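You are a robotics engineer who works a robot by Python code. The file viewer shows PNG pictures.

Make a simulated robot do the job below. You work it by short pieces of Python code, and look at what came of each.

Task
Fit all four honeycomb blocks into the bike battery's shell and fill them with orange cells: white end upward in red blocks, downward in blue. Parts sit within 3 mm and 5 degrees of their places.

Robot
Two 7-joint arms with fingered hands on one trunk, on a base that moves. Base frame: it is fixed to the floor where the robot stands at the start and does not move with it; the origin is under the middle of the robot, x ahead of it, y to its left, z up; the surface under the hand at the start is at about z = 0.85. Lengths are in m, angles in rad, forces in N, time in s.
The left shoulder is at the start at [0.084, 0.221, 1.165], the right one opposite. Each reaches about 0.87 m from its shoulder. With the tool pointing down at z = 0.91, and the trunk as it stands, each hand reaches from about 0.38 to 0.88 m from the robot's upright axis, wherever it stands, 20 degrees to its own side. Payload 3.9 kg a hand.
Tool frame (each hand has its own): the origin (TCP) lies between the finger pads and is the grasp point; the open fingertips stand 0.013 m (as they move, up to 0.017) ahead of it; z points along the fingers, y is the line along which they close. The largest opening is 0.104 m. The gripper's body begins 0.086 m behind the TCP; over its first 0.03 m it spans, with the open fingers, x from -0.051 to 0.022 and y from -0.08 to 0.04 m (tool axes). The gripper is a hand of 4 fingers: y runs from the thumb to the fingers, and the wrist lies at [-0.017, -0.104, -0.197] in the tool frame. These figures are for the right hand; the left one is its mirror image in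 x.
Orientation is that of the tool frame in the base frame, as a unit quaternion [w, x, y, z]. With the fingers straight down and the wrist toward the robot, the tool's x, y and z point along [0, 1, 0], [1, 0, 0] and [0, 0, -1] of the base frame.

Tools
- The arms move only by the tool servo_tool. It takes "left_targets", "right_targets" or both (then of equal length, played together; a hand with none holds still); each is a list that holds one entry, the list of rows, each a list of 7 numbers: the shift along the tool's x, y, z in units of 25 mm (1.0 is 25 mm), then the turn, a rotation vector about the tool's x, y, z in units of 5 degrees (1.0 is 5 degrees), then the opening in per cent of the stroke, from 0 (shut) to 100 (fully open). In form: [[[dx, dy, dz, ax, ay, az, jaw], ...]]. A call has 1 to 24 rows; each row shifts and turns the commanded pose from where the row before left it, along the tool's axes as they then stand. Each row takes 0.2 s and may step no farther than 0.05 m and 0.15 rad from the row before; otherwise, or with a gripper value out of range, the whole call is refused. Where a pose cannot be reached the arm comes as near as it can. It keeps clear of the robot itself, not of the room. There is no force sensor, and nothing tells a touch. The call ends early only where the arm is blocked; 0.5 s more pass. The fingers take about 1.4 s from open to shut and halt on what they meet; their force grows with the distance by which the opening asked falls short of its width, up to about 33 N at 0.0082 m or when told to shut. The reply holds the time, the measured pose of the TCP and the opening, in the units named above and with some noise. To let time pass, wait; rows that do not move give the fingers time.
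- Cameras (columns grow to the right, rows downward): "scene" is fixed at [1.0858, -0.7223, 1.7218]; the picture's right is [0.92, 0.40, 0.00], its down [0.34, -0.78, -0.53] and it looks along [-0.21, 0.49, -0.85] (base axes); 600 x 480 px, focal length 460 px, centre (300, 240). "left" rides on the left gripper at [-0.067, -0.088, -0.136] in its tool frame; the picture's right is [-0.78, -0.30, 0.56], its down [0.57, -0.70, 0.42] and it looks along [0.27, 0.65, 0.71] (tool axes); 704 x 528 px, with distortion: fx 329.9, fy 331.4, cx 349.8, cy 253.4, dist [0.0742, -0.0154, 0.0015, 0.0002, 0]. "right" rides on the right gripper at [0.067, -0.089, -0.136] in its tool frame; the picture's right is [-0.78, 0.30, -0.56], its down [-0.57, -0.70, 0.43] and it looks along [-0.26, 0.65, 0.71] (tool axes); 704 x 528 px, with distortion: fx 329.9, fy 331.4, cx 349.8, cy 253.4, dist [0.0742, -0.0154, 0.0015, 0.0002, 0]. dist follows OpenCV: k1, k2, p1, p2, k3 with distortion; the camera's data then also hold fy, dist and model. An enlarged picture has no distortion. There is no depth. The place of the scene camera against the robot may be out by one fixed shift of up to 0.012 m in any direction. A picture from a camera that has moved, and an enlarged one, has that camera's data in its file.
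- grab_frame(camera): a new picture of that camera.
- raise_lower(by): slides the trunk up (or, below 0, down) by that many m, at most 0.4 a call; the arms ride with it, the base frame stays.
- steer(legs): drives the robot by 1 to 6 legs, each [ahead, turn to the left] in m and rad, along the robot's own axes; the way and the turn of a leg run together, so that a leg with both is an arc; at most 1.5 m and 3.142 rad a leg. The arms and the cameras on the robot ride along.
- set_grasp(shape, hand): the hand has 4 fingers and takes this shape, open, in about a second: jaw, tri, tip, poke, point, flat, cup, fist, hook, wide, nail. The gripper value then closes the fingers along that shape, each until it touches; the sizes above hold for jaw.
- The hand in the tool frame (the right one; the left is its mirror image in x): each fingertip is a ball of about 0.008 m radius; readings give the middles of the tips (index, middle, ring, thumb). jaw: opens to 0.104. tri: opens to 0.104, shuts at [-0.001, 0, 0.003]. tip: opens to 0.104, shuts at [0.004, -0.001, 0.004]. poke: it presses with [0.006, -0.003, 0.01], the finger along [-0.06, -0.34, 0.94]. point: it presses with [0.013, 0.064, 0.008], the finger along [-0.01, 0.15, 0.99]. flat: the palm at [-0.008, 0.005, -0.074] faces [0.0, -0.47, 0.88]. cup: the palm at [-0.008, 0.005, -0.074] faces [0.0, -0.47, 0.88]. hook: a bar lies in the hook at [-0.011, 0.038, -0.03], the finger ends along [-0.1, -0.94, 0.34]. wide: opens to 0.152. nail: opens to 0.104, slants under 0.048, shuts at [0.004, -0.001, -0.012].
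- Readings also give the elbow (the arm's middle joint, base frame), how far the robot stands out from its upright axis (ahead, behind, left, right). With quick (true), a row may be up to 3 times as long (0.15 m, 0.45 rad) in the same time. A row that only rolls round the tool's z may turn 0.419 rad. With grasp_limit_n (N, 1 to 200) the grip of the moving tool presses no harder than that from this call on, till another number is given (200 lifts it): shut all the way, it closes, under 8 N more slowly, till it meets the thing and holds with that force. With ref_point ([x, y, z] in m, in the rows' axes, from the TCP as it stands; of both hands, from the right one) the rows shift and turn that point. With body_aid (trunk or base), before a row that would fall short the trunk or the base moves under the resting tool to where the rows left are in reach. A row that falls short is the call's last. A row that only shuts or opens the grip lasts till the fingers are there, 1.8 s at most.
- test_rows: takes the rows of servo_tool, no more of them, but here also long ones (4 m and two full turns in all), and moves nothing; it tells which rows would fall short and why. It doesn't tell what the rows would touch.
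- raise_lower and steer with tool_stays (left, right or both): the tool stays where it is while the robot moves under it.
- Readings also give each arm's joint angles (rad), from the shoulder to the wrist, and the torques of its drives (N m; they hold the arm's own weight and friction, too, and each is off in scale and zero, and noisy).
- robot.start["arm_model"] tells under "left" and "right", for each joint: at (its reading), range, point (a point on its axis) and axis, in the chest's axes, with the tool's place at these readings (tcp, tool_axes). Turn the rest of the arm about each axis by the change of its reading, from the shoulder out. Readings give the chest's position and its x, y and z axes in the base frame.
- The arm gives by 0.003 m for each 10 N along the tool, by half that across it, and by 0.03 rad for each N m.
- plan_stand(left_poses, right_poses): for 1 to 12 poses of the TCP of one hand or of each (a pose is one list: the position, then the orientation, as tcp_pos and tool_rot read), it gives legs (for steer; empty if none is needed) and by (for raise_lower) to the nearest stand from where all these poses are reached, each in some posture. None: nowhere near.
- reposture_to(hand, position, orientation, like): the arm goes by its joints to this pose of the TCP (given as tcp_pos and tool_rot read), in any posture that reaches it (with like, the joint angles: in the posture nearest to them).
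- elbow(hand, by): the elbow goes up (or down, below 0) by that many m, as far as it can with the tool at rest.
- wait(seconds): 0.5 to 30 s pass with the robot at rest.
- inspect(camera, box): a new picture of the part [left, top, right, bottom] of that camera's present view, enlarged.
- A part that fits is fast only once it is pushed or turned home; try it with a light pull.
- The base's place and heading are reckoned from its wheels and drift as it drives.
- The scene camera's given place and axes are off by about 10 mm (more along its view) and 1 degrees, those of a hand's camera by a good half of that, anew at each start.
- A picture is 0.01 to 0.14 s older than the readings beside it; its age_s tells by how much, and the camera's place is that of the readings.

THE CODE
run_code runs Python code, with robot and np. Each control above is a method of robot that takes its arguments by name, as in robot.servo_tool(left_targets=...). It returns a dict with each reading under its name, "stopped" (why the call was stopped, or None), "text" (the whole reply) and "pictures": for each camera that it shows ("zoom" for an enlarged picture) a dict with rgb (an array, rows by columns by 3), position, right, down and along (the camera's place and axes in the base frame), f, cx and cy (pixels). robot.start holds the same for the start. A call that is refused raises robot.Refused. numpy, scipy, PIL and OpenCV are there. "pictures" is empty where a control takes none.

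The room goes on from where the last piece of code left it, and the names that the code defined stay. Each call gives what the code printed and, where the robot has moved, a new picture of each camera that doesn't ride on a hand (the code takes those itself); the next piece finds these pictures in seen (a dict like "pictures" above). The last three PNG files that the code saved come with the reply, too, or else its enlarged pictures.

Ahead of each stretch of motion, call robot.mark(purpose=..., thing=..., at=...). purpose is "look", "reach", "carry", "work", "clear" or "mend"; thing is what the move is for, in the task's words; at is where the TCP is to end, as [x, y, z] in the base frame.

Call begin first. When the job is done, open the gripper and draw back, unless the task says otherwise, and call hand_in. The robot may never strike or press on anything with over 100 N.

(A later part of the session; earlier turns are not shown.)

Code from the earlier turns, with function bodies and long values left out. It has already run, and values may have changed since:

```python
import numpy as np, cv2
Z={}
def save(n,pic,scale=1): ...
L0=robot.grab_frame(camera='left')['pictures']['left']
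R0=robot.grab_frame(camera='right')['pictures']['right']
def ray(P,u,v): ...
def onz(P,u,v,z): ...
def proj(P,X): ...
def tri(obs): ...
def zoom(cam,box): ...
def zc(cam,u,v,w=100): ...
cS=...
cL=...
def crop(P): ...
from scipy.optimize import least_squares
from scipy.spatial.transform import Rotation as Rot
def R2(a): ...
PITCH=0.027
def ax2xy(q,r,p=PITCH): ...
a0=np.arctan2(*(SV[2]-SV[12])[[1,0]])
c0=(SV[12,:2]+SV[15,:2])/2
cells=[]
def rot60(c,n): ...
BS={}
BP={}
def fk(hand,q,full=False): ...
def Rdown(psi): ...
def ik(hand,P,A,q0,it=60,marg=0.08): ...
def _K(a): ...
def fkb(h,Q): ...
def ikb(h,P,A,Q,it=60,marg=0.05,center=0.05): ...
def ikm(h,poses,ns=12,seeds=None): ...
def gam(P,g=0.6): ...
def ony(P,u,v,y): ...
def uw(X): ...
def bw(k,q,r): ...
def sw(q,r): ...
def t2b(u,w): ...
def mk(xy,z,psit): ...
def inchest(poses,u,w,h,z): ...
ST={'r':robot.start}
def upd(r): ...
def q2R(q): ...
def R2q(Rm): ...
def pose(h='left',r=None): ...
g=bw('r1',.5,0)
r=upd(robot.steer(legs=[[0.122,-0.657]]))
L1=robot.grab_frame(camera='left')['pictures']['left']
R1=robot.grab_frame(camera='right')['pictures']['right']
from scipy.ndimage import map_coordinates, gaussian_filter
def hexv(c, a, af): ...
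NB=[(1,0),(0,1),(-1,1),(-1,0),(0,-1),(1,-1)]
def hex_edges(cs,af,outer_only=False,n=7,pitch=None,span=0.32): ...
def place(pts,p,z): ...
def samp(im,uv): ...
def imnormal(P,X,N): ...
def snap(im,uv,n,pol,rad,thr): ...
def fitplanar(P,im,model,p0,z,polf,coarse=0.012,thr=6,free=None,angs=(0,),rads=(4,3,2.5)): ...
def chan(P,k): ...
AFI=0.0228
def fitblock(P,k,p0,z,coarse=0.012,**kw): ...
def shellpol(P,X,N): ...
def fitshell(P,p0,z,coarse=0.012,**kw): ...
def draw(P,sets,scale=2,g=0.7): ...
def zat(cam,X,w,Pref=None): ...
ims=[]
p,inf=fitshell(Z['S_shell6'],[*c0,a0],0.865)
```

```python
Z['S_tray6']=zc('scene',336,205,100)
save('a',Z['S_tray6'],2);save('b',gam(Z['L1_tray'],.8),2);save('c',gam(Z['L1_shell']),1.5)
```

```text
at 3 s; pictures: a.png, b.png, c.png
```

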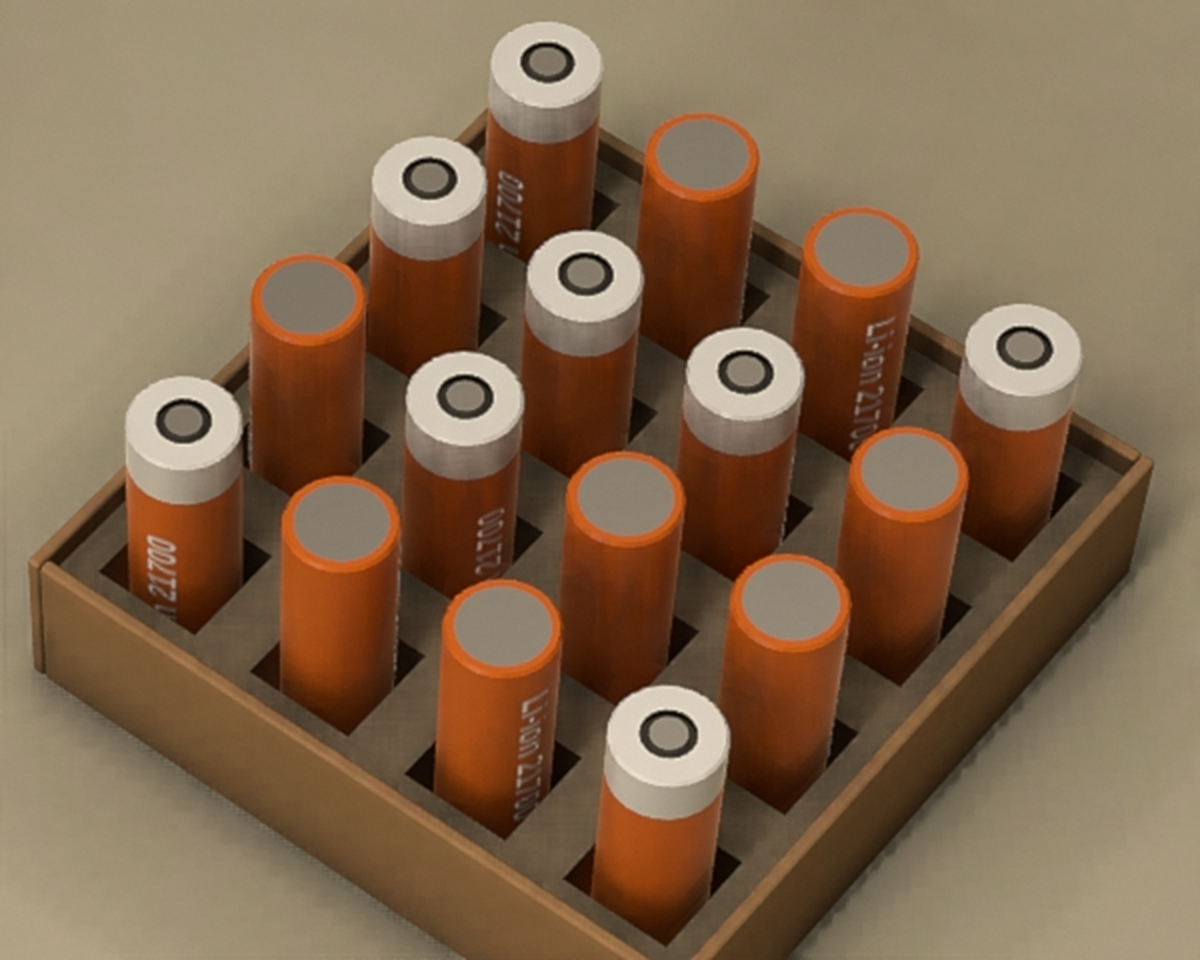

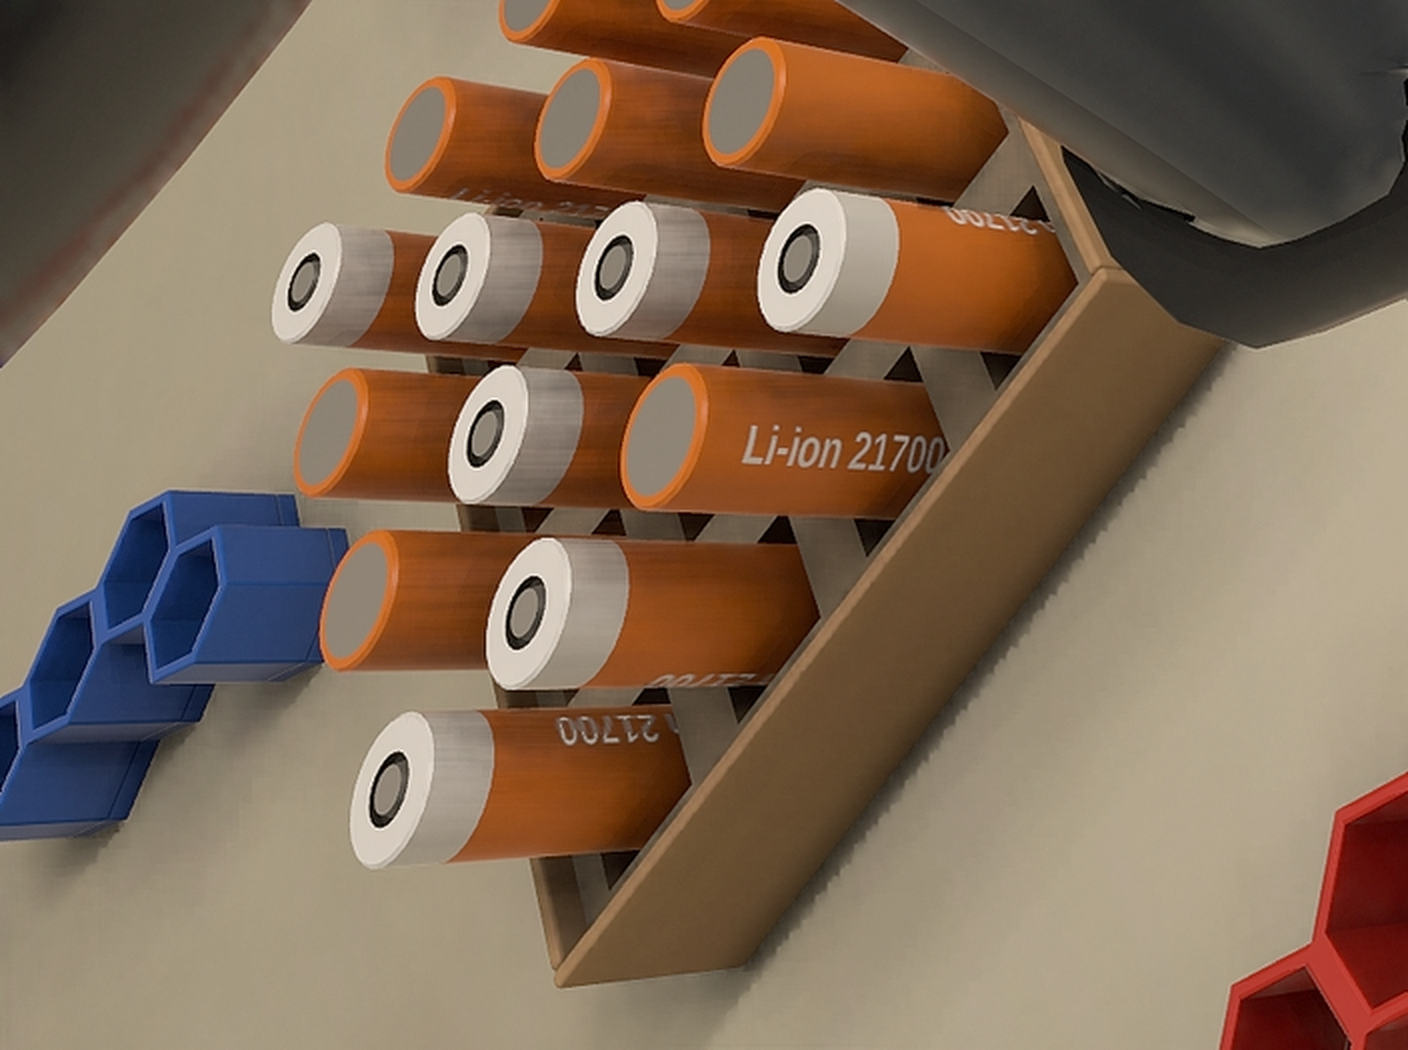

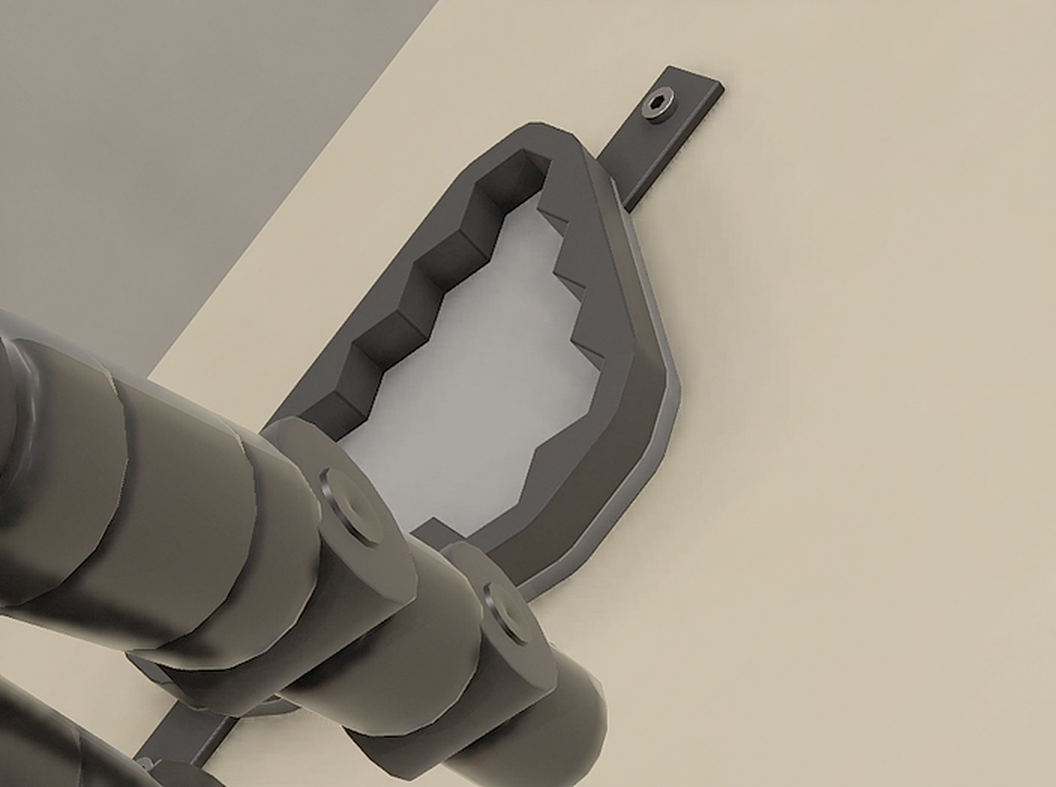

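```python
WHITE={(0,0),(0,1),(0,3),(1,1),(1,2),(2,1),(3,0),(3,3)}
_t=np.linspace(0,2*np.pi,24,endpoint=False);CIRC=np.c_[np.cos(_t),np.sin(_t)]
def cellchan(P,white):
    a=P['rgb'].astype(float);return a[...,2] if white else a[...,0]-a[...,2]
def fitcell(P,xy,z,white,coarse=0.004,**kw):
    return fitplanar(P,cellchan(P,white),lambda p:(CIRC*p[3],CIRC),[*xy[:2],0,0.005 if white else 0.0085],z,lambda P,X,N:np.ones(len(X)),coarse,thr=12,free=[0,1,3],**kw)
PAR={'left':np.zeros(6),'right':np.zeros(6),'scene':np.zeros(6),'st0':np.zeros(3),'st1':np.zeros(3),'st2':np.zeros(3),
     'zb':np.array([0.88]),'zs':np.array([0.868]),'zc':np.array([0.923,0.923]),'pitch':np.array([0.027]),'afi':np.array([0.022]),'afs':np.array([0.0276]),'rc':np.array([0.0085,0.005]),'shell':np.array([*c0,a0])}
for k in BP:PAR[k]=BP[k].copy()
for k in cS:PAR[k]=onz(Z['tray'],*cS[k],0.923)[:2]
PRI={'left':[.004]*3+[.01]*3,'right':[.004]*3+[.01]*3,'scene':[.012]*3+[.018]*3,'st0':[.004,.004,.01],'st1':[.004,.004,.01],'st2':[.004,.004,.01]}
REF=['st0']
def corr(P,cam,st,par=None,vk=None):
    par=par or PAR;d=par[cam];Rc=np.array([P['right'],P['down'],P['along']],float).T
    U,_,Vt=np.linalg.svd(Rc);Rc=U@Vt
    o=np.array(P['position'])+Rc@d[:3];Rc=Rc@Rot.from_rotvec(d[3:]).as_matrix()
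    if cam!='scene':
        s=par[st];Rz=Rot.from_rotvec([0,0,s[2]]).as_matrix();piv=np.array([.9,-.3,0])
        o=Rz@(o-piv)+piv+[s[0],s[1],0];Rc=Rz@Rc
    if vk in par:
        o=o+par[vk][:3];Rc=Rot.from_rotvec(par[vk][3:]).as_matrix()@Rc
    Q=dict(P);Q.update(position=o,right=Rc[:,0],down=Rc[:,1],along=Rc[:,2]);return Q
_HE={}
def lin_edges(key,cs,oo):
    if key not in _HE: _HE[key]=(hex_edges(cs,0.,oo,pitch=1.)[0],hex_edges(cs,1.,oo,pitch=1e-12)[0])
    return _HE[key]
def objpts(k,par):
    if k=='shell':
        a,b=lin_edges(k,cells,True);return place(a*par['pitch'][0]+b*par['afs'][0],par[k],par['zs'][0])
    if isinstance(k,tuple):
        w=int(k in WHITE);return place(CIRC*par['rc'][w],[*par[k],0],par['zc'][w])
    a,b=lin_edges(k[:2],BS[k[:2]],False);return place(a*par['pitch'][0]+b*par['afi'][0],par[k],par['zb2' if len(k)>2 else 'zb'][0])
OBS=[]
def addobs(P,cam,st,k,vk=None,coarse=0.003,minfrac=0.35,quiet=False):
    Q=corr(P,cam,st)
    if k=='shell': p,inf=fitshell(Q,PAR[k],PAR['zs'][0],coarse)
    elif isinstance(k,tuple): p,inf=fitcell(Q,PAR[k],PAR['zc'][int(k in WHITE)],k in WHITE,coarse);minfrac=0.8
    else: p,inf=fitblock(Q,k[:2],PAR[k],PAR['zb2' if len(k)>2 else 'zb'][0],coarse,angs=(-.03,0,.03))
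    good=inf['frac']>minfrac
    if not quiet: print(cam,k,'d mm',np.round((p[:2]-PAR[k][:2])*1e3,2),p[2:],'frac',round(inf['frac'],2),'rms',round(inf['rms'],2),'' if good else 'REJ')
    if good:
        if vk and vk not in PAR: PAR[vk]=np.zeros(6);PRI[vk]=[.00015]*3+[.0004]*3
        OBS.append(dict(P={a:b for a,b in P.items() if a!='rgb'},cam=cam,st=st,k=k,vk=vk,E=inf['E'],n=inf['n'],ok=inf['ok']))
    return p,inf
EXTRA=[]
def obsres(o,par):
    Q=corr(o['P'],o['cam'],o['st'],par,o['vk']);return ((proj(Q,objpts(o['k'],par))-o['E'])*o['n']).sum(1)[o['ok']]
def BA(verbose=True):
    keys=[k for k in PAR if k not in REF];idx={};i=0
    for k in keys: idx[k]=slice(i,i+len(PAR[k]));i+=len(PAR[k])
    N=i
    for it in range(5):
        H=np.eye(N)*1e2;gv=np.zeros(N)
        for k in keys:
            if k in PRI:
                w=1/np.array(PRI[k])**2;H[idx[k],idx[k]]+=np.diag(w);gv[idx[k]]+=w*PAR[k]
        terms=[(lambda par,o=o:obsres(o,par),[o['cam'],o['st'],o['vk'],o['k']]+(['zs','pitch','afs'] if o['k']=='shell' else ['zc','rc'] if isinstance(o['k'],tuple) else ['zb2' if len(o['k'])>2 else 'zb','pitch','afi']),1.0 if not isinstance(o['k'],tuple) else 0.7) for o in OBS]+EXTRA
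        for f,ks,sg in terms:
            r0=f(PAR);cols=[];J=[]
            for k in ks:
                if k not in idx:continue
                for j in range(len(PAR[k])):
                    old=PAR[k][j];PAR[k][j]=old+1e-6;J.append((f(PAR)-r0)/1e-6);PAR[k][j]=old;cols.append(idx[k].start+j)
            J=np.array(J).T;w=1/sg**2/(1+(r0/sg/1.5)**2*(it>1))
            H[np.ix_(cols,cols)]+=J.T@(J*w[:,None]);gv[cols]+=J.T@(w*r0)
        dx=-np.linalg.solve(H,gv)
        for k in keys:PAR[k]=PAR[k]+dx[idx[k]]
    sd=np.sqrt(np.diag(np.linalg.inv(H)))
    rs=[np.sqrt((obsres(o,PAR)**2).mean()) for o in OBS]
    if verbose:
        print('rms',np.round(np.mean(rs),3),'worst',[(OBS[i]['cam'],OBS[i]['vk'],OBS[i]['k'],round(rs[i],2)) for i in np.argsort(rs)[::-1][:4]])
        for k in keys:
            if not isinstance(k,tuple) and not k.startswith('v'): print(k,np.round(PAR[k]*1e3,2),'+-',np.round(sd[idx[k]]*1e3,2))
    return sd,idx
for n in ['S_r1','S_b1','S_r2','S_b2']: addobs(Z[n],'scene',None,n[-2:],coarse=.006)
addobs(Z['S_shell6'],'scene',None,'shell',coarse=.006)
for n in ['L_r1','L_b2']: addobs(Z[n],'left','st0',n[-2:],'vL0',.018)
for n in ['R_r1','R_b1']: addobs(Z[n],'right','st0',n[-2:],'vR0',.018)
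for n in ['L1_r1','L1_b1']: addobs(Z[n],'left','st1',n[-2:],'vL1',.018)
for k in cS: addobs(Z['S_tray6'],'scene',None,k,quiet=True)
BA(False)
for k in cS:
    addobs(Z['R_tray'],'right','st0',k,'vR0',.006,quiet=True)
    if k in cL: addobs(Z['L_tray'],'left','st0',k,'vL0',.006,quiet=True)
    if k[0]+(3-k[1])<=4 or k[1]<2:
        try: addobs(Z['L1_tray'],'left','st1',k,'vL1',.006,quiet=True)
        except Exception as e: pass
print(len(OBS));_=BA()
```

```text
scene r1 d mm [-0.11 -0.57] [1.4355 0.0219 0.027 ] frac 1.0 rms 0.22 
scene b1 d mm [ 1.36 -2.  ] [2.6295 0.0219 0.0269] frac 1.0 rms 0.19 
scene r2 d mm [ 1.93 -1.39] [1.377  0.0221 0.0272] frac 0.98 rms 0.21 
scene b2 d mm [ 0.43 -0.42] [-1.8174  0.022   0.0273] frac 1.0 rms 0.25 
scene shell d mm [ 0.21 -0.22] [1.2934 0.0277 0.0272] frac 0.99 rms 0.39 
left r1 d mm [6.37 4.55] [1.4456 0.022  0.027 ] frac 1.0 rms 0.2 
left b2 d mm [9.06 5.71] [-1.8155  0.0221  0.0274] frac 1.0 rms 0.2 
right r1 d mm [ 0.   -1.48] [1.4403 0.0217 0.0267] frac 1.0 rms 0.23 
right b1 d mm [ 2.25 -0.54] [2.634  0.0216 0.0265] frac 1.0 rms 0.28 
left r1 d mm [8.47 8.48] [1.4557 0.0222 0.0273] frac 0.65 rms 0.14 
left b1 d mm [14.14  5.82] [2.6515 0.0222 0.0273] frac 0.99 rms 0.17 
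code16:55: RuntimeWarning: Mean of empty slice.
  return p,dict(E=E,n=n,ok=okk,frac=okk.mean(),rms=np.sqrt((s.fun[inl]**2).mean()),uv=proj(P,XN(p)[0]))
numpy/_core/_methods.py:144: RuntimeWarning: invalid value encountered in scalar divide
  ret = ret.dtype.type(ret / rcount)
70
rms 0.158 worst [('scene', None, 'shell', np.float64(0.32)), ('left', 'vL0', (3, 2), np.float64(0.27)), ('right', 'vR0', (3, 2), np.float64(0.27)), ('right', 'vR0', (3, 1), np.float64(0.26))]
left [ 2.84 -2.71  0.51  2.24  7.03  0.96] +- [2.75 2.8  2.99 2.89 2.23 3.72]
right [-1.3  -1.05 -2.96  5.4   7.4   1.15] +- [2.76 2.63 2.67 2.94 2.31 3.7 ]
scene [ 16.04   3.96   8.51   5.23 -12.6   -0.27] +- [5.78 4.63 6.88 0.47 2.8  4.38]
st1 [ -1.1   -1.72 -10.17] +- [2.12 2.56 0.65]
st2 [0. 0. 0.] +- [4.   4.   9.95]
zb [882.67] +- [4.19]
zs [873.06] +- [4.35]
zc [928.21 928.05] +- [3.93 3.93]
pitch [26.78] +- [0.22]
afi [21.78] +- [0.18]
afs [27.39] +- [0.24]
rc [8.4  5.01] +- [0.07 0.04]
shell [ 963.7  -565.43 1299.45] +- [5.47 4.91 5.21]
r1 [ 729.91 -149.79 1442.99] +- [3.58 3.01 5.2 ]
b2 [ 1077.25    36.27 -1813.07] +- [6.   4.59 5.33]
b1 [ 752.04 -336.73 2635.87] +- [3.8  3.32 5.23]
r2 [1126.45 -159.07 1382.83] +- [6.26 4.47 5.48]
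at 3 s; pictures: none, as the robot has not moved
```

```python
from scipy.spatial.transform import Slerp
from scipy.interpolate import PchipInterpolator
MOUNT={}
for h,Pp in (('left',L0),('right',R0)):
    Pc=np.array([Pp['right'],Pp['down'],Pp['along']]).T;A=q2R(robot.start[h+'_tool_rot'])
    MOUNT[h]=(A.T@(Pp['position']-np.array(robot.start[h+'_tcp_pos'])),A.T@Pc)
def path(p0,A0,j0,wps,v=0.04,w=0.12,n=None,ease=True):
    """wps: list of (pos,R,jaw). smooth path through them; returns list of poses"""
    Ps=np.array([p0]+[x[0] for x in wps]);Rs=Rot.from_matrix([A0]+[x[1] for x in wps]);Js=np.array([j0]+[x[2] for x in wps],float)
    d=np.maximum(np.linalg.norm(np.diff(Ps,axis=0),axis=1)/v,(Rs[1:]*Rs[:-1].inv()).magnitude()/w)+1e-4
    s=np.r_[0,np.cumsum(d)]
    f=PchipInterpolator(s,Ps) if len(Ps)>2 else (lambda t:Ps[0]+np.outer(t/s[-1],Ps[1]-Ps[0]))
    rv=(Rs*Rs[0].inv()).as_rotvec()
    fr=PchipInterpolator(s,rv) if len(Ps)>2 else (lambda t:np.outer(t/s[-1],rv[1]))
    N=n or max(1,int(np.ceil(s[-1]+(1.2 if ease and s[-1]>1.5 else 0))))
    while True:
        wt=np.ones(N)
        if ease and N>=4: wt[0]=.55;wt[-1]=.4;wt[-2]=.8
        t=np.cumsum(wt)/wt.sum()*s[-1];t[-1]=s[-1]
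        pp=f(t);RR=Rot.from_rotvec(fr(t))*Rs[0]
        st=np.linalg.norm(np.diff(np.vstack([p0,pp]),axis=0),axis=1).max();ra=(RR*Rot.concatenate([Rs[0],RR[:-1]]).inv()).magnitude().max() if N>1 else (RR*Rs[0].inv()).magnitude().max()
        if st<0.049 and ra<0.147:break
        N+=1
    return [(pp[i],RR[i].as_matrix(),float(np.interp(t[i],s,Js))) for i in range(N)]
def torows(p0,A0,poses):
    rows=[];p,A=p0,A0
    for q,B,j in poses:
        rows.append([*(A.T@(q-p)/0.025),*(Rot.from_matrix(A.T@B).as_rotvec()/np.radians(5)),float(np.clip(j,0,100))]);p,A=q,B
    return [[float(x) for x in r] for r in rows]
def basepose(r=None):
    return np.array((r or ST['r'])['robot x, y, heading'])
def rel2abs(x,y,z):
    b=basepose();return np.array([*(b[:2]+R2(b[2])@[x,y]),z])
def w2n(X,st):  # world -> nominal base frame of that stand
    s=PAR[st];piv=np.array([.9,-.3]);X=np.array(X,float);X[:2]=R2(-s[2])@(X[:2]-piv-s[:2])+piv;return X
def blk(k,q,r): return PAR[k][:2]+R2(PAR[k][2])@ax2xy(q,r,PAR['pitch'][0])
g=w2n([*blk('r1',.5,0),0.935],'st1');psi=np.degrees(PAR['r1'][2]-PAR['st1'][2])-90;print(g,psi)
pl_,Al=pose('left');pr_,Ar=pose('right')
PL=path(pl_,Al,100,[(g+Rdown(psi)@[0.004,0,0],Rdown(psi),29)],n=13)
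PR=path(pr_,Ar,100,[(rel2abs(.52,-.16,1.13),Rdown(np.degrees(basepose()[2])+90),100)],n=13)
print(len(PL),len(PR))
print(robot.test_rows(left_targets=[torows(pl_,Al,PL)],right_targets=[torows(pr_,Ar,PR)])['text'])
def chestposes(poses,r=None):
    r=r or ST['r'];o=np.array(r['chest position']);C=np.array(r['chest axes']).T
    return [(C.T@(p[0]-o),C.T@p[1]) for p in poses],o,C
def simarm(h,poses,q=None,center=0.0):
    cp,o,C=chestposes(poses);q=np.array([ST['r'][h+'_joint angles'] if q is None else q])
    for p,A in cp:
        q,e=ikb(h,p[None],A[None],q,it=20,marg=0.0,center=center);print(np.round(q[0],2),round(e[0],4),'elbow',C@fkb(h,q)[2][0,3]+o)
    return q[0]
simarm('left',PL+[(g-[0,0,.05],Rdown(psi),29)])
print(ST['r']['chest axes'])
```

```text
[ 0.731  -0.1365  0.935 ] -6.739588002818451
13 13
every row is in reach
left fingertips at the last pose, as now bent (base frame): [[0.788, -0.15, 0.932], [0.729, -0.12, 0.981], [0.729, -0.101, 0.989], [0.673, -0.124, 0.934]]
right fingertips at the last pose, as now bent (base frame): [[0.464, -0.423, 1.127], [0.484, -0.435, 1.126], [0.503, -0.45, 1.13], [0.404, -0.526, 1.129]]
[ 0.75  0.16 -0.35  1.96  0.12 -2.    0.62] 0.0 elbow [ 0.4921 -0.0302  0.9685]
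[ 0.7   0.18 -0.34  1.99  0.1  -2.    0.63] 0.0 elbow [ 0.4907 -0.0179  0.9604]
[ 0.66  0.2  -0.33  2.01  0.08 -1.99  0.63] 0.0 elbow [ 0.4887 -0.0056  0.9528]
[ 0.62  0.22 -0.31  2.03  0.06 -1.98  0.64] 0.0 elbow [0.4863 0.0066 0.9457]
[ 0.58  0.24 -0.3   2.05  0.05 -1.97  0.65] 0.0 elbow [0.4833 0.0188 0.9392]
[ 0.53  0.26 -0.28  2.06  0.03 -1.96  0.66] 0.0 elbow [0.48   0.0307 0.9333]
[ 0.49  0.28 -0.26  2.07  0.02 -1.94  0.67] 0.0 elbow [0.4763 0.0424 0.9279]
[ 0.46  0.29 -0.24  2.08  0.   -1.92  0.68] 0.0 elbow [0.4722 0.0538 0.923 ]
[ 0.42  0.3  -0.21  2.08 -0.01 -1.9   0.69] 0.0 elbow [0.4679 0.0646 0.9187]
[ 0.38  0.32 -0.19  2.08 -0.02 -1.88  0.7 ] 0.0 elbow [0.4634 0.075  0.9149]
[ 0.35  0.33 -0.17  2.08 -0.03 -1.86  0.71] 0.0 elbow [0.4588 0.0848 0.9116]
[ 0.32  0.34 -0.15  2.07 -0.04 -1.84  0.72] 0.0 elbow [0.4551 0.0922 0.9093]
[ 0.31  0.34 -0.14  2.07 -0.04 -1.83  0.72] 0.0 elbow [0.4533 0.0957 0.9083]
[ 0.22  0.33 -0.18  2.02 -0.08 -1.7   0.76] 0.0 elbow [0.4308 0.1097 0.8972]
[[0.8039, -0.5948, -0.0005], [0.5948, 0.8039, 0.0006], [0.0, -0.0008, 1.0]]
at 3 s; pictures: scene
```

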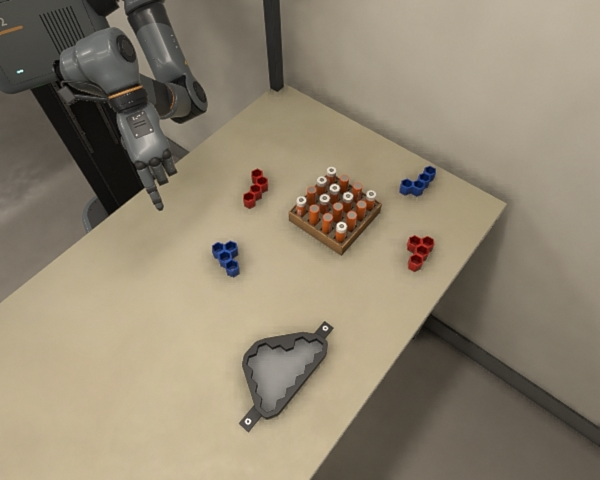

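```python
def brief(r=None,h='left'):
    r=r or ST['r'];p,A=pose(h,r)
    print('t',r['t'],h,p,'psi',round(np.degrees(np.arctan2(A[1,1],A[0,1])),2),'zaxis',A[:,2],'w',r[h+'_grip_width'],'tips',r[h+'_fingertips'][0],r[h+'_fingertips'][3],'\n  q',r[h+'_joint angles'],'elbow uw',uw(np.array(r[h+'_elbow'])),'tau',r[h+'_joint torques'],'chest',r['chest position'])
robot.mark(purpose='reach',thing='red honeycomb block',at=[float(g[0]),float(g[1]),0.882])
PL=path(pl_,Al,100,[(g+[0,0,.035]+Rdown(psi)@[0.004,0,0],Rdown(psi),29)],n=13)
r=upd(robot.servo_tool(left_targets=[torows(pl_,Al,PL)],right_targets=[torows(pr_,Ar,PR)]))
brief();brief(h='right');print(PL[-1][0],r['pictures'].keys())
L2=robot.grab_frame(camera='left')['pictures']['left']; R2_=robot.grab_frame(camera='right')['pictures']['right']
save('a',gam(L2),1.5); save('b',gam(R2_),1.5)
```

```text
t 6.5 left [ 0.733  -0.131   0.9681] psi -6.97 zaxis [-0.0028  0.0002 -1.    ] w 0.0273 tips [-0.009, 0.017, 0.0029] [-0.0006, -0.021, 0.0025] 
  q [0.377, 0.426, -0.136, 2.096, 0.056, -1.913, 0.764] elbow uw [0.437  0.2262 0.9269] tau [16.89, 3.06, 3.38, 4.88, -1.63, 0.35, 0.11] chest [0.1148, -0.0368, 1.1609]
t 6.5 right [ 0.4397 -0.4764  1.1289] psi 53.75 zaxis [ 0.0007 -0.0044 -1.    ] w 0.1036 tips [0.0118, 0.0585, 0.003] [-0.0004, -0.0602, 0.0011] 
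  q [-0.916, 2.51, 1.203, 1.548, 2.749, -1.234, -1.066] elbow uw [ 0.1785 -0.4528  1.336 ] tau [12.79, -0.01, 6.71, -5.37, -0.23, 0.42, -0.05] chest [0.1148, -0.0368, 1.1609]
[ 0.7315 -0.1325  0.97  ] dict_keys([])
at 6 s; pictures: scene, a.png, b.png
```

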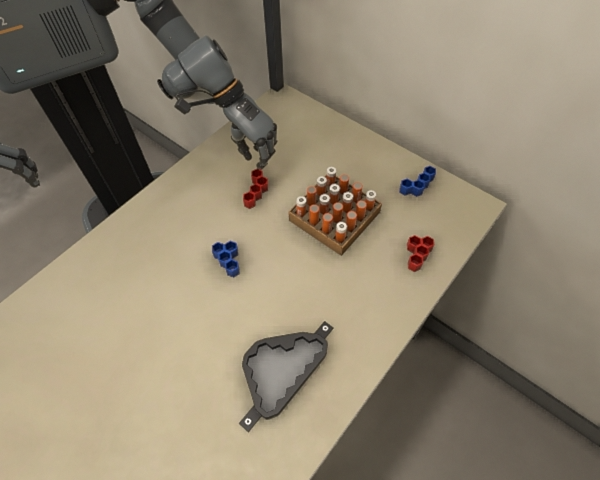

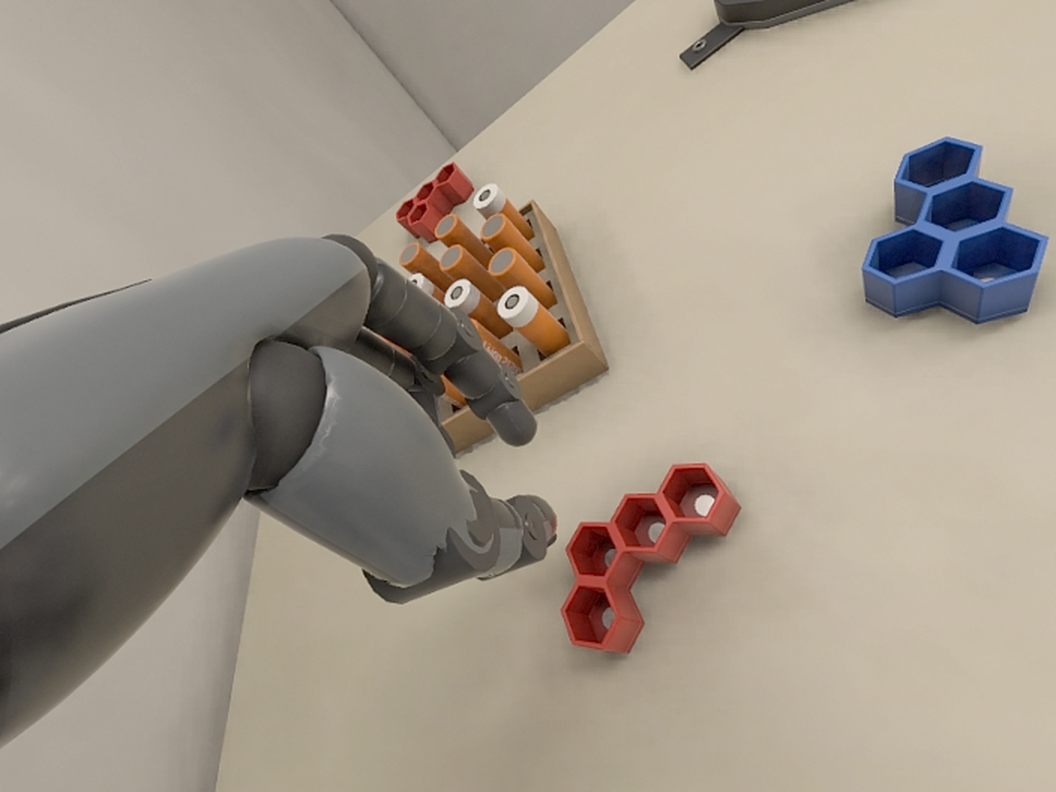

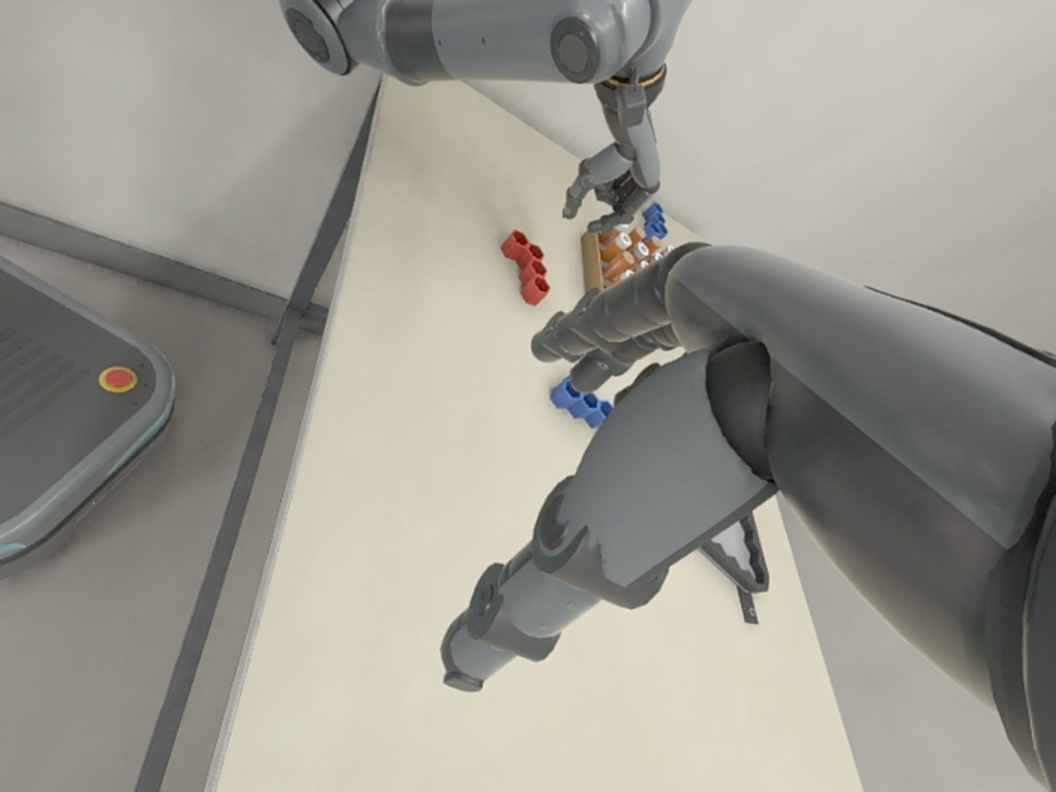

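```python
def full(cam): return robot.grab_frame(camera=cam)['pictures'][cam]
def zobj(cam,st,X,size,F=None):
    F=F or full(cam);Q=corr(F,cam,st);X=np.array(X,float)
    w=max(size*F['f']/((X-Q['position'])@Q['along']),100 if cam=='scene' else 118)
    return zat(cam,X,min(w,600),Q)
def bcen(k): return [*np.mean([blk(k,*c) for c in BS[k]],0),0.875] if len(k)==2 else [*PAR[k][:2],0.88]
traycen=lambda:[*np.mean([PAR[k] for k in cS],0),0.92]
for k in ['r1','b1','r2']:
    Z['L2_'+k]=zobj('left','st1',bcen(k),0.15,L2);addobs(Z['L2_'+k],'left','st1',k,'vL2',.008)
Z['L2_tray']=zobj('left','st1',[*PAR[(1,3)],.92],0.17,L2)
for k in [(0,3),(1,3),(2,3),(3,3),(1,2),(2,2),(3,2),(2,1) if 0 else (3,1)]: addobs(Z['L2_tray'],'left','st1',k,'vL2',.006)
for k in ['r1','b2']:
    Z['R2_'+k]=zobj('right','st1',bcen(k),0.15,R2_);addobs(Z['R2_'+k],'right','st1',k,'vR2',.008)
_=BA()
Q=corr(R2_,'right','st1');b=basepose()
for z in (0.2,0.245):
  print(z,[np.round(R2(-b[2])@(onz(Q,u/1.5,v/1.5,z)[:2]-b[:2]),3) for u,v in [(0,257),(80,300),(150,345),(175,380),(165,425),(100,490),(0,562)]])
print('bar',[uw(onz(Q,u/1.5,v/1.5,0.18)) for u,v in [(275,350),(232,490),(140,780)]], 'wall',uw(onz(Q,150/1.5,292/1.5,0)))
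save('a',gam(zoom('right',[0,150,260,400])),1.5);save('b',gam(zobj('left','st1',pose()[0],0.08)),1.5);save('c',gam(zobj('right','st1',pose()[0],0.1)),1.5)
```

```text
left r1 d mm [1.7  2.46] [1.4424 0.0216 0.0265] frac 0.9 rms 0.24 
left b1 d mm [1.61 4.22] [2.6356 0.0216 0.0266] frac 0.99 rms 0.13 
left r2 d mm [-1.96  2.66] [1.3838 0.0215 0.0265] frac 1.0 rms 0.3 
left (0, 3) d mm [0.1  2.67] [0.    0.005] frac 1.0 rms 0.03 
left (1, 3) d mm [-0.24  2.79] [0.     0.0084] frac 1.0 rms 0.05 
left (2, 3) d mm [-0.59  2.89] [0.     0.0083] frac 1.0 rms 0.09 
left (3, 3) d mm [-1.04  3.01] [0.    0.005] frac 1.0 rms 0.06 
left (1, 2) d mm [-0.46  2.37] [0.    0.005] frac 1.0 rms 0.06 
left (2, 2) d mm [-0.79  2.49] [0.     0.0083] frac 1.0 rms 0.13 
left (3, 2) d mm [-1.16  2.62] [0.     0.0083] frac 1.0 rms 0.11 
left (3, 1) d mm [-1.39  2.2 ] [0.     0.0083] frac 1.0 rms 0.14 
right r1 d mm [-2.87  7.34] [1.4424 0.0215 0.0267] frac 1.0 rms 0.31 
right b2 d mm [-4.56  5.6 ] [-1.8131  0.0214  0.0266] frac 1.0 rms 0.24 
rms 0.169 worst [('right', 'vR2', 'r1', np.float64(0.36)), ('left', 'vL2', 'r2', np.float64(0.33)), ('scene', None, 'shell', np.float64(0.32)), ('right', 'vR2', 'b2', np.float64(0.3))]
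left [ 3.21  1.82 -2.05  3.19  8.04  2.7 ] +- [1.56 1.21 1.99 0.66 0.55 0.82]
right [-2.6   4.09 -7.09  5.23  8.76  2.15] +- [1.55 1.2  1.98 0.72 0.62 0.91]
scene [ 13.04   6.19   2.64   5.18 -11.85   1.11] +- [1.15 1.65 2.5  0.41 0.79 0.99]
st1 [-3.35 -7.28 -9.56] +- [0.29 0.3  0.42]
st2 [0. 0. 0.] +- [4.   4.   9.95]
zb [879.05] +- [2.76]
zs [869.47] +- [2.89]
zc [925.01 924.85] +- [2.76 2.76]
pitch [27.02] +- [0.03]
afi [21.97] +- [0.02]
afs [27.64] +- [0.09]
rc [8.49 5.07] +- [0.01 0.01]
shell [ 961.91 -569.76 1297.85] +- [0.81 0.85 1.31]
r1 [ 726.67 -150.04 1441.14] +- [0.49 0.49 1.24]
b2 [ 1077.41    37.09 -1814.8 ] +- [0.83 0.86 1.62]
b1 [ 748.71 -338.66 2634.02] +- [0.52 0.53 1.32]
r2 [1126.74 -160.05 1381.37] +- [0.81 0.9  1.79]
0.2 [array([-0.134,  0.224]), array([-0.01 ,  0.229]), array([0.12 , 0.221]), array([0.194, 0.185]), array([0.238, 0.104]), array([ 0.24 , -0.033]), array([ 0.217, -0.166])]
0.245 [array([-0.11 ,  0.204]), array([0.009, 0.208]), array([0.134, 0.2  ]), array([0.205, 0.167]), array([0.247, 0.089]), array([ 0.249, -0.042]), array([ 0.226, -0.17 ])]
bar [array([0.5171, 0.2298, 0.18  ]), array([ 0.5161, -0.0912,  0.18  ]), array([ 0.5171, -0.5109,  0.18  ])] wall [0.2491 0.3966 0.    ]
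at 6 s; pictures: a.png, b.png, c.png
```

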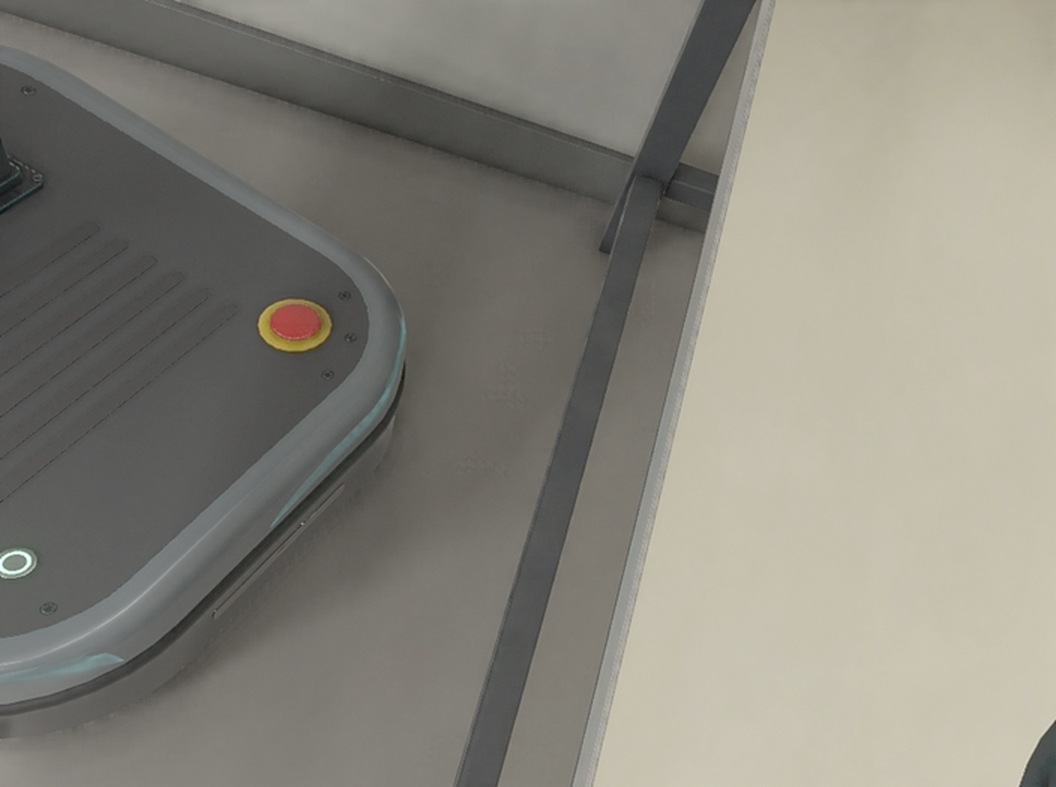

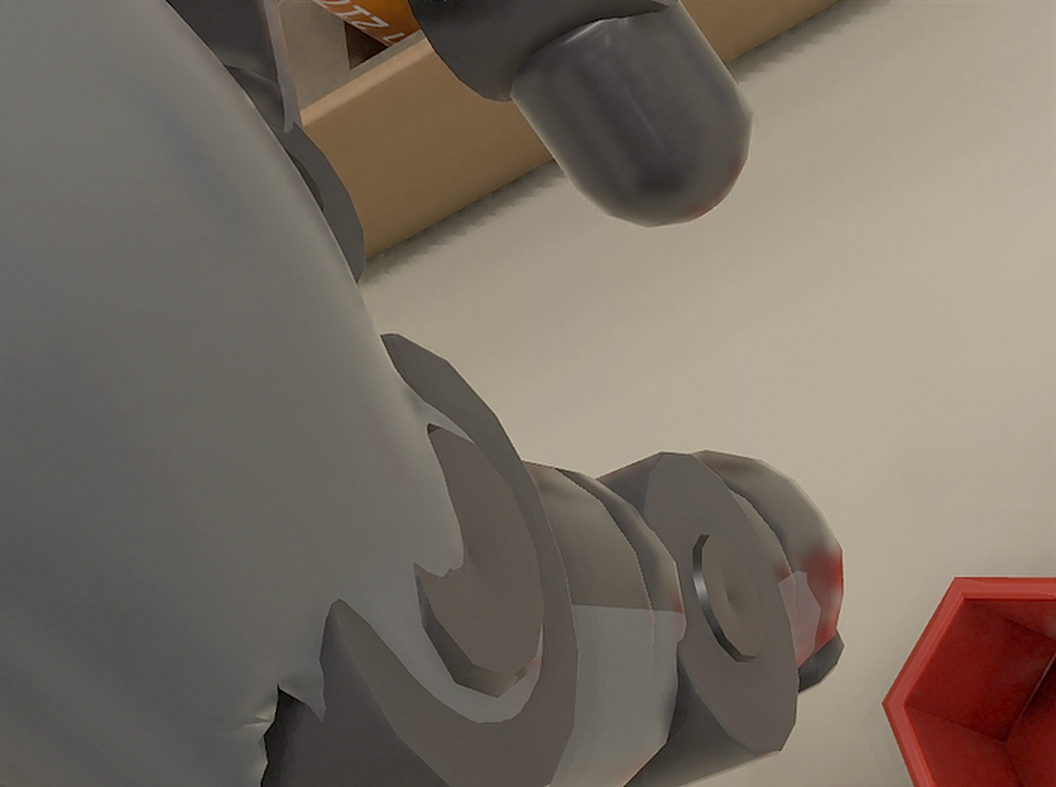

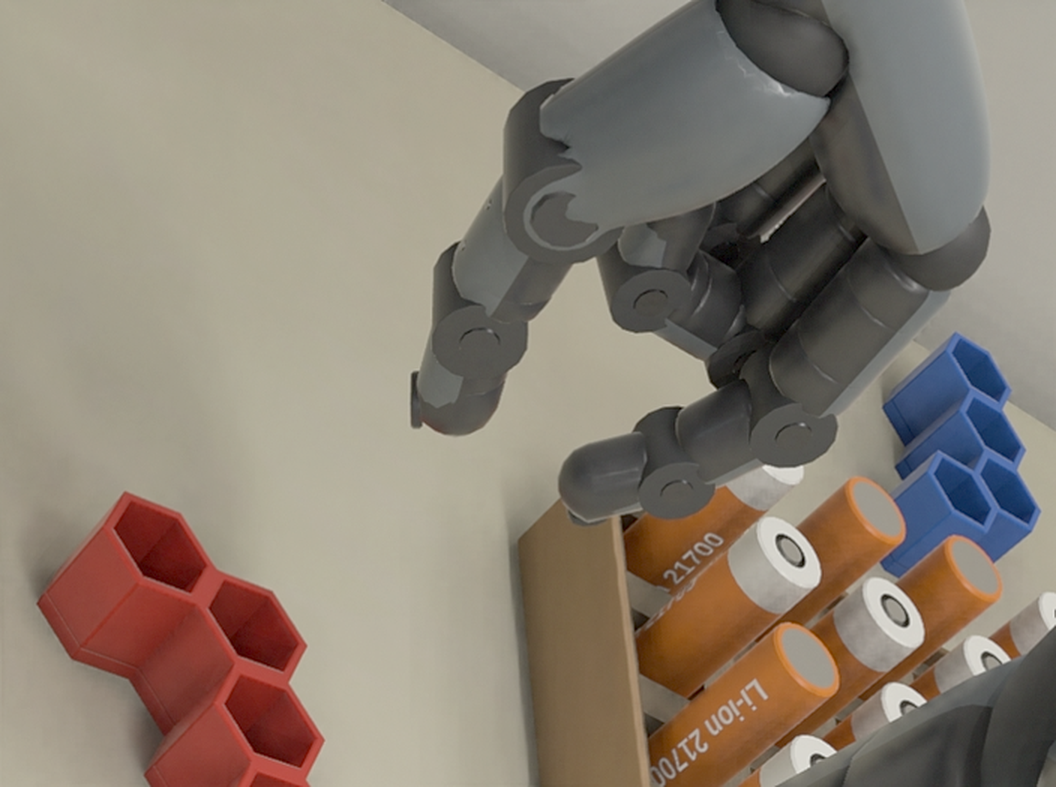

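```python
def toolpose(F,h='left'):
    # precise tool pose (nominal base frame) from the camera's data
    Pc=np.array([F['right'],F['down'],F['along']]).T;U,_,Vt=np.linalg.svd(Pc@MOUNT[h][1].T);A=U@Vt
    return np.array(F['position'])-A@MOUNT[h][0],A
def n2w(X,st,par=None):
    s=(par or PAR)[st];piv=np.array([.9,-.3]);X=np.array(X,float);X[...,:2]=(X[...,:2]-piv)@R2(s[2]).T+piv+s[:2];return X
print(MOUNT, toolpose(L2), pose())
# refine the mount's nominal rotation with the stated tool axes: exact mirror of each other
tp,tA=toolpose(L2);tips=np.array(ST['r']['left_fingertips'])
TW=n2w(tp+tips@tA.T,'st1')
def ballring(Q,X,rad=0.008,n=36):
    d=X-Q['position'];D=np.linalg.norm(d);d/=D;a=np.cross(d,[0,0,1.]);a/=np.linalg.norm(a);b=np.cross(d,a);t=np.linspace(0,2*np.pi,n,endpoint=False)
    return proj(Q,X+rad/np.sqrt(1-(rad/D)**2)*(np.outer(np.cos(t),a)+np.outer(np.sin(t),b)))
ims=[];FZ={}
for cam in ('left','right','scene'):
    P=zobj(cam,'st1',(TW[0]+TW[3])/2,0.075);FZ[cam]=P;Q=corr(P,cam,'st1')
    ims.append(draw(P,[(ballring(Q,TW[0]),(0,255,0)),(ballring(Q,TW[3]),(255,0,0))],2))
save('a',ims[0]);save('b',ims[1]);save('c',ims[2])
```

```text
{'left': (array([-0.0675, -0.0873, -0.1357]), array([[-0.7769,  0.5721,  0.263 ],
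       [-0.2951, -0.6997,  0.6507],
       [ 0.5563,  0.4278,  0.7125]])), 'right': (array([ 0.0659, -0.0877, -0.1373]), array([[-0.7756, -0.5738, -0.2632],
       [ 0.2986, -0.7008,  0.6479],
       [-0.5562,  0.4238,  0.7148]]))} (array([ 0.7313, -0.1309,  0.9688]), array([[ 0.1201,  0.9928, -0.0041],
       [ 0.9928, -0.1201,  0.0004],
       [-0.0001, -0.0042, -1.    ]])) (array([ 0.733 , -0.131 ,  0.9681]), array([[ 0.1214,  0.9926, -0.0028],
       [ 0.9926, -0.1214,  0.0002],
       [-0.0002, -0.0028, -1.    ]]))
at 6 s; pictures: a.png, b.png, c.png
```

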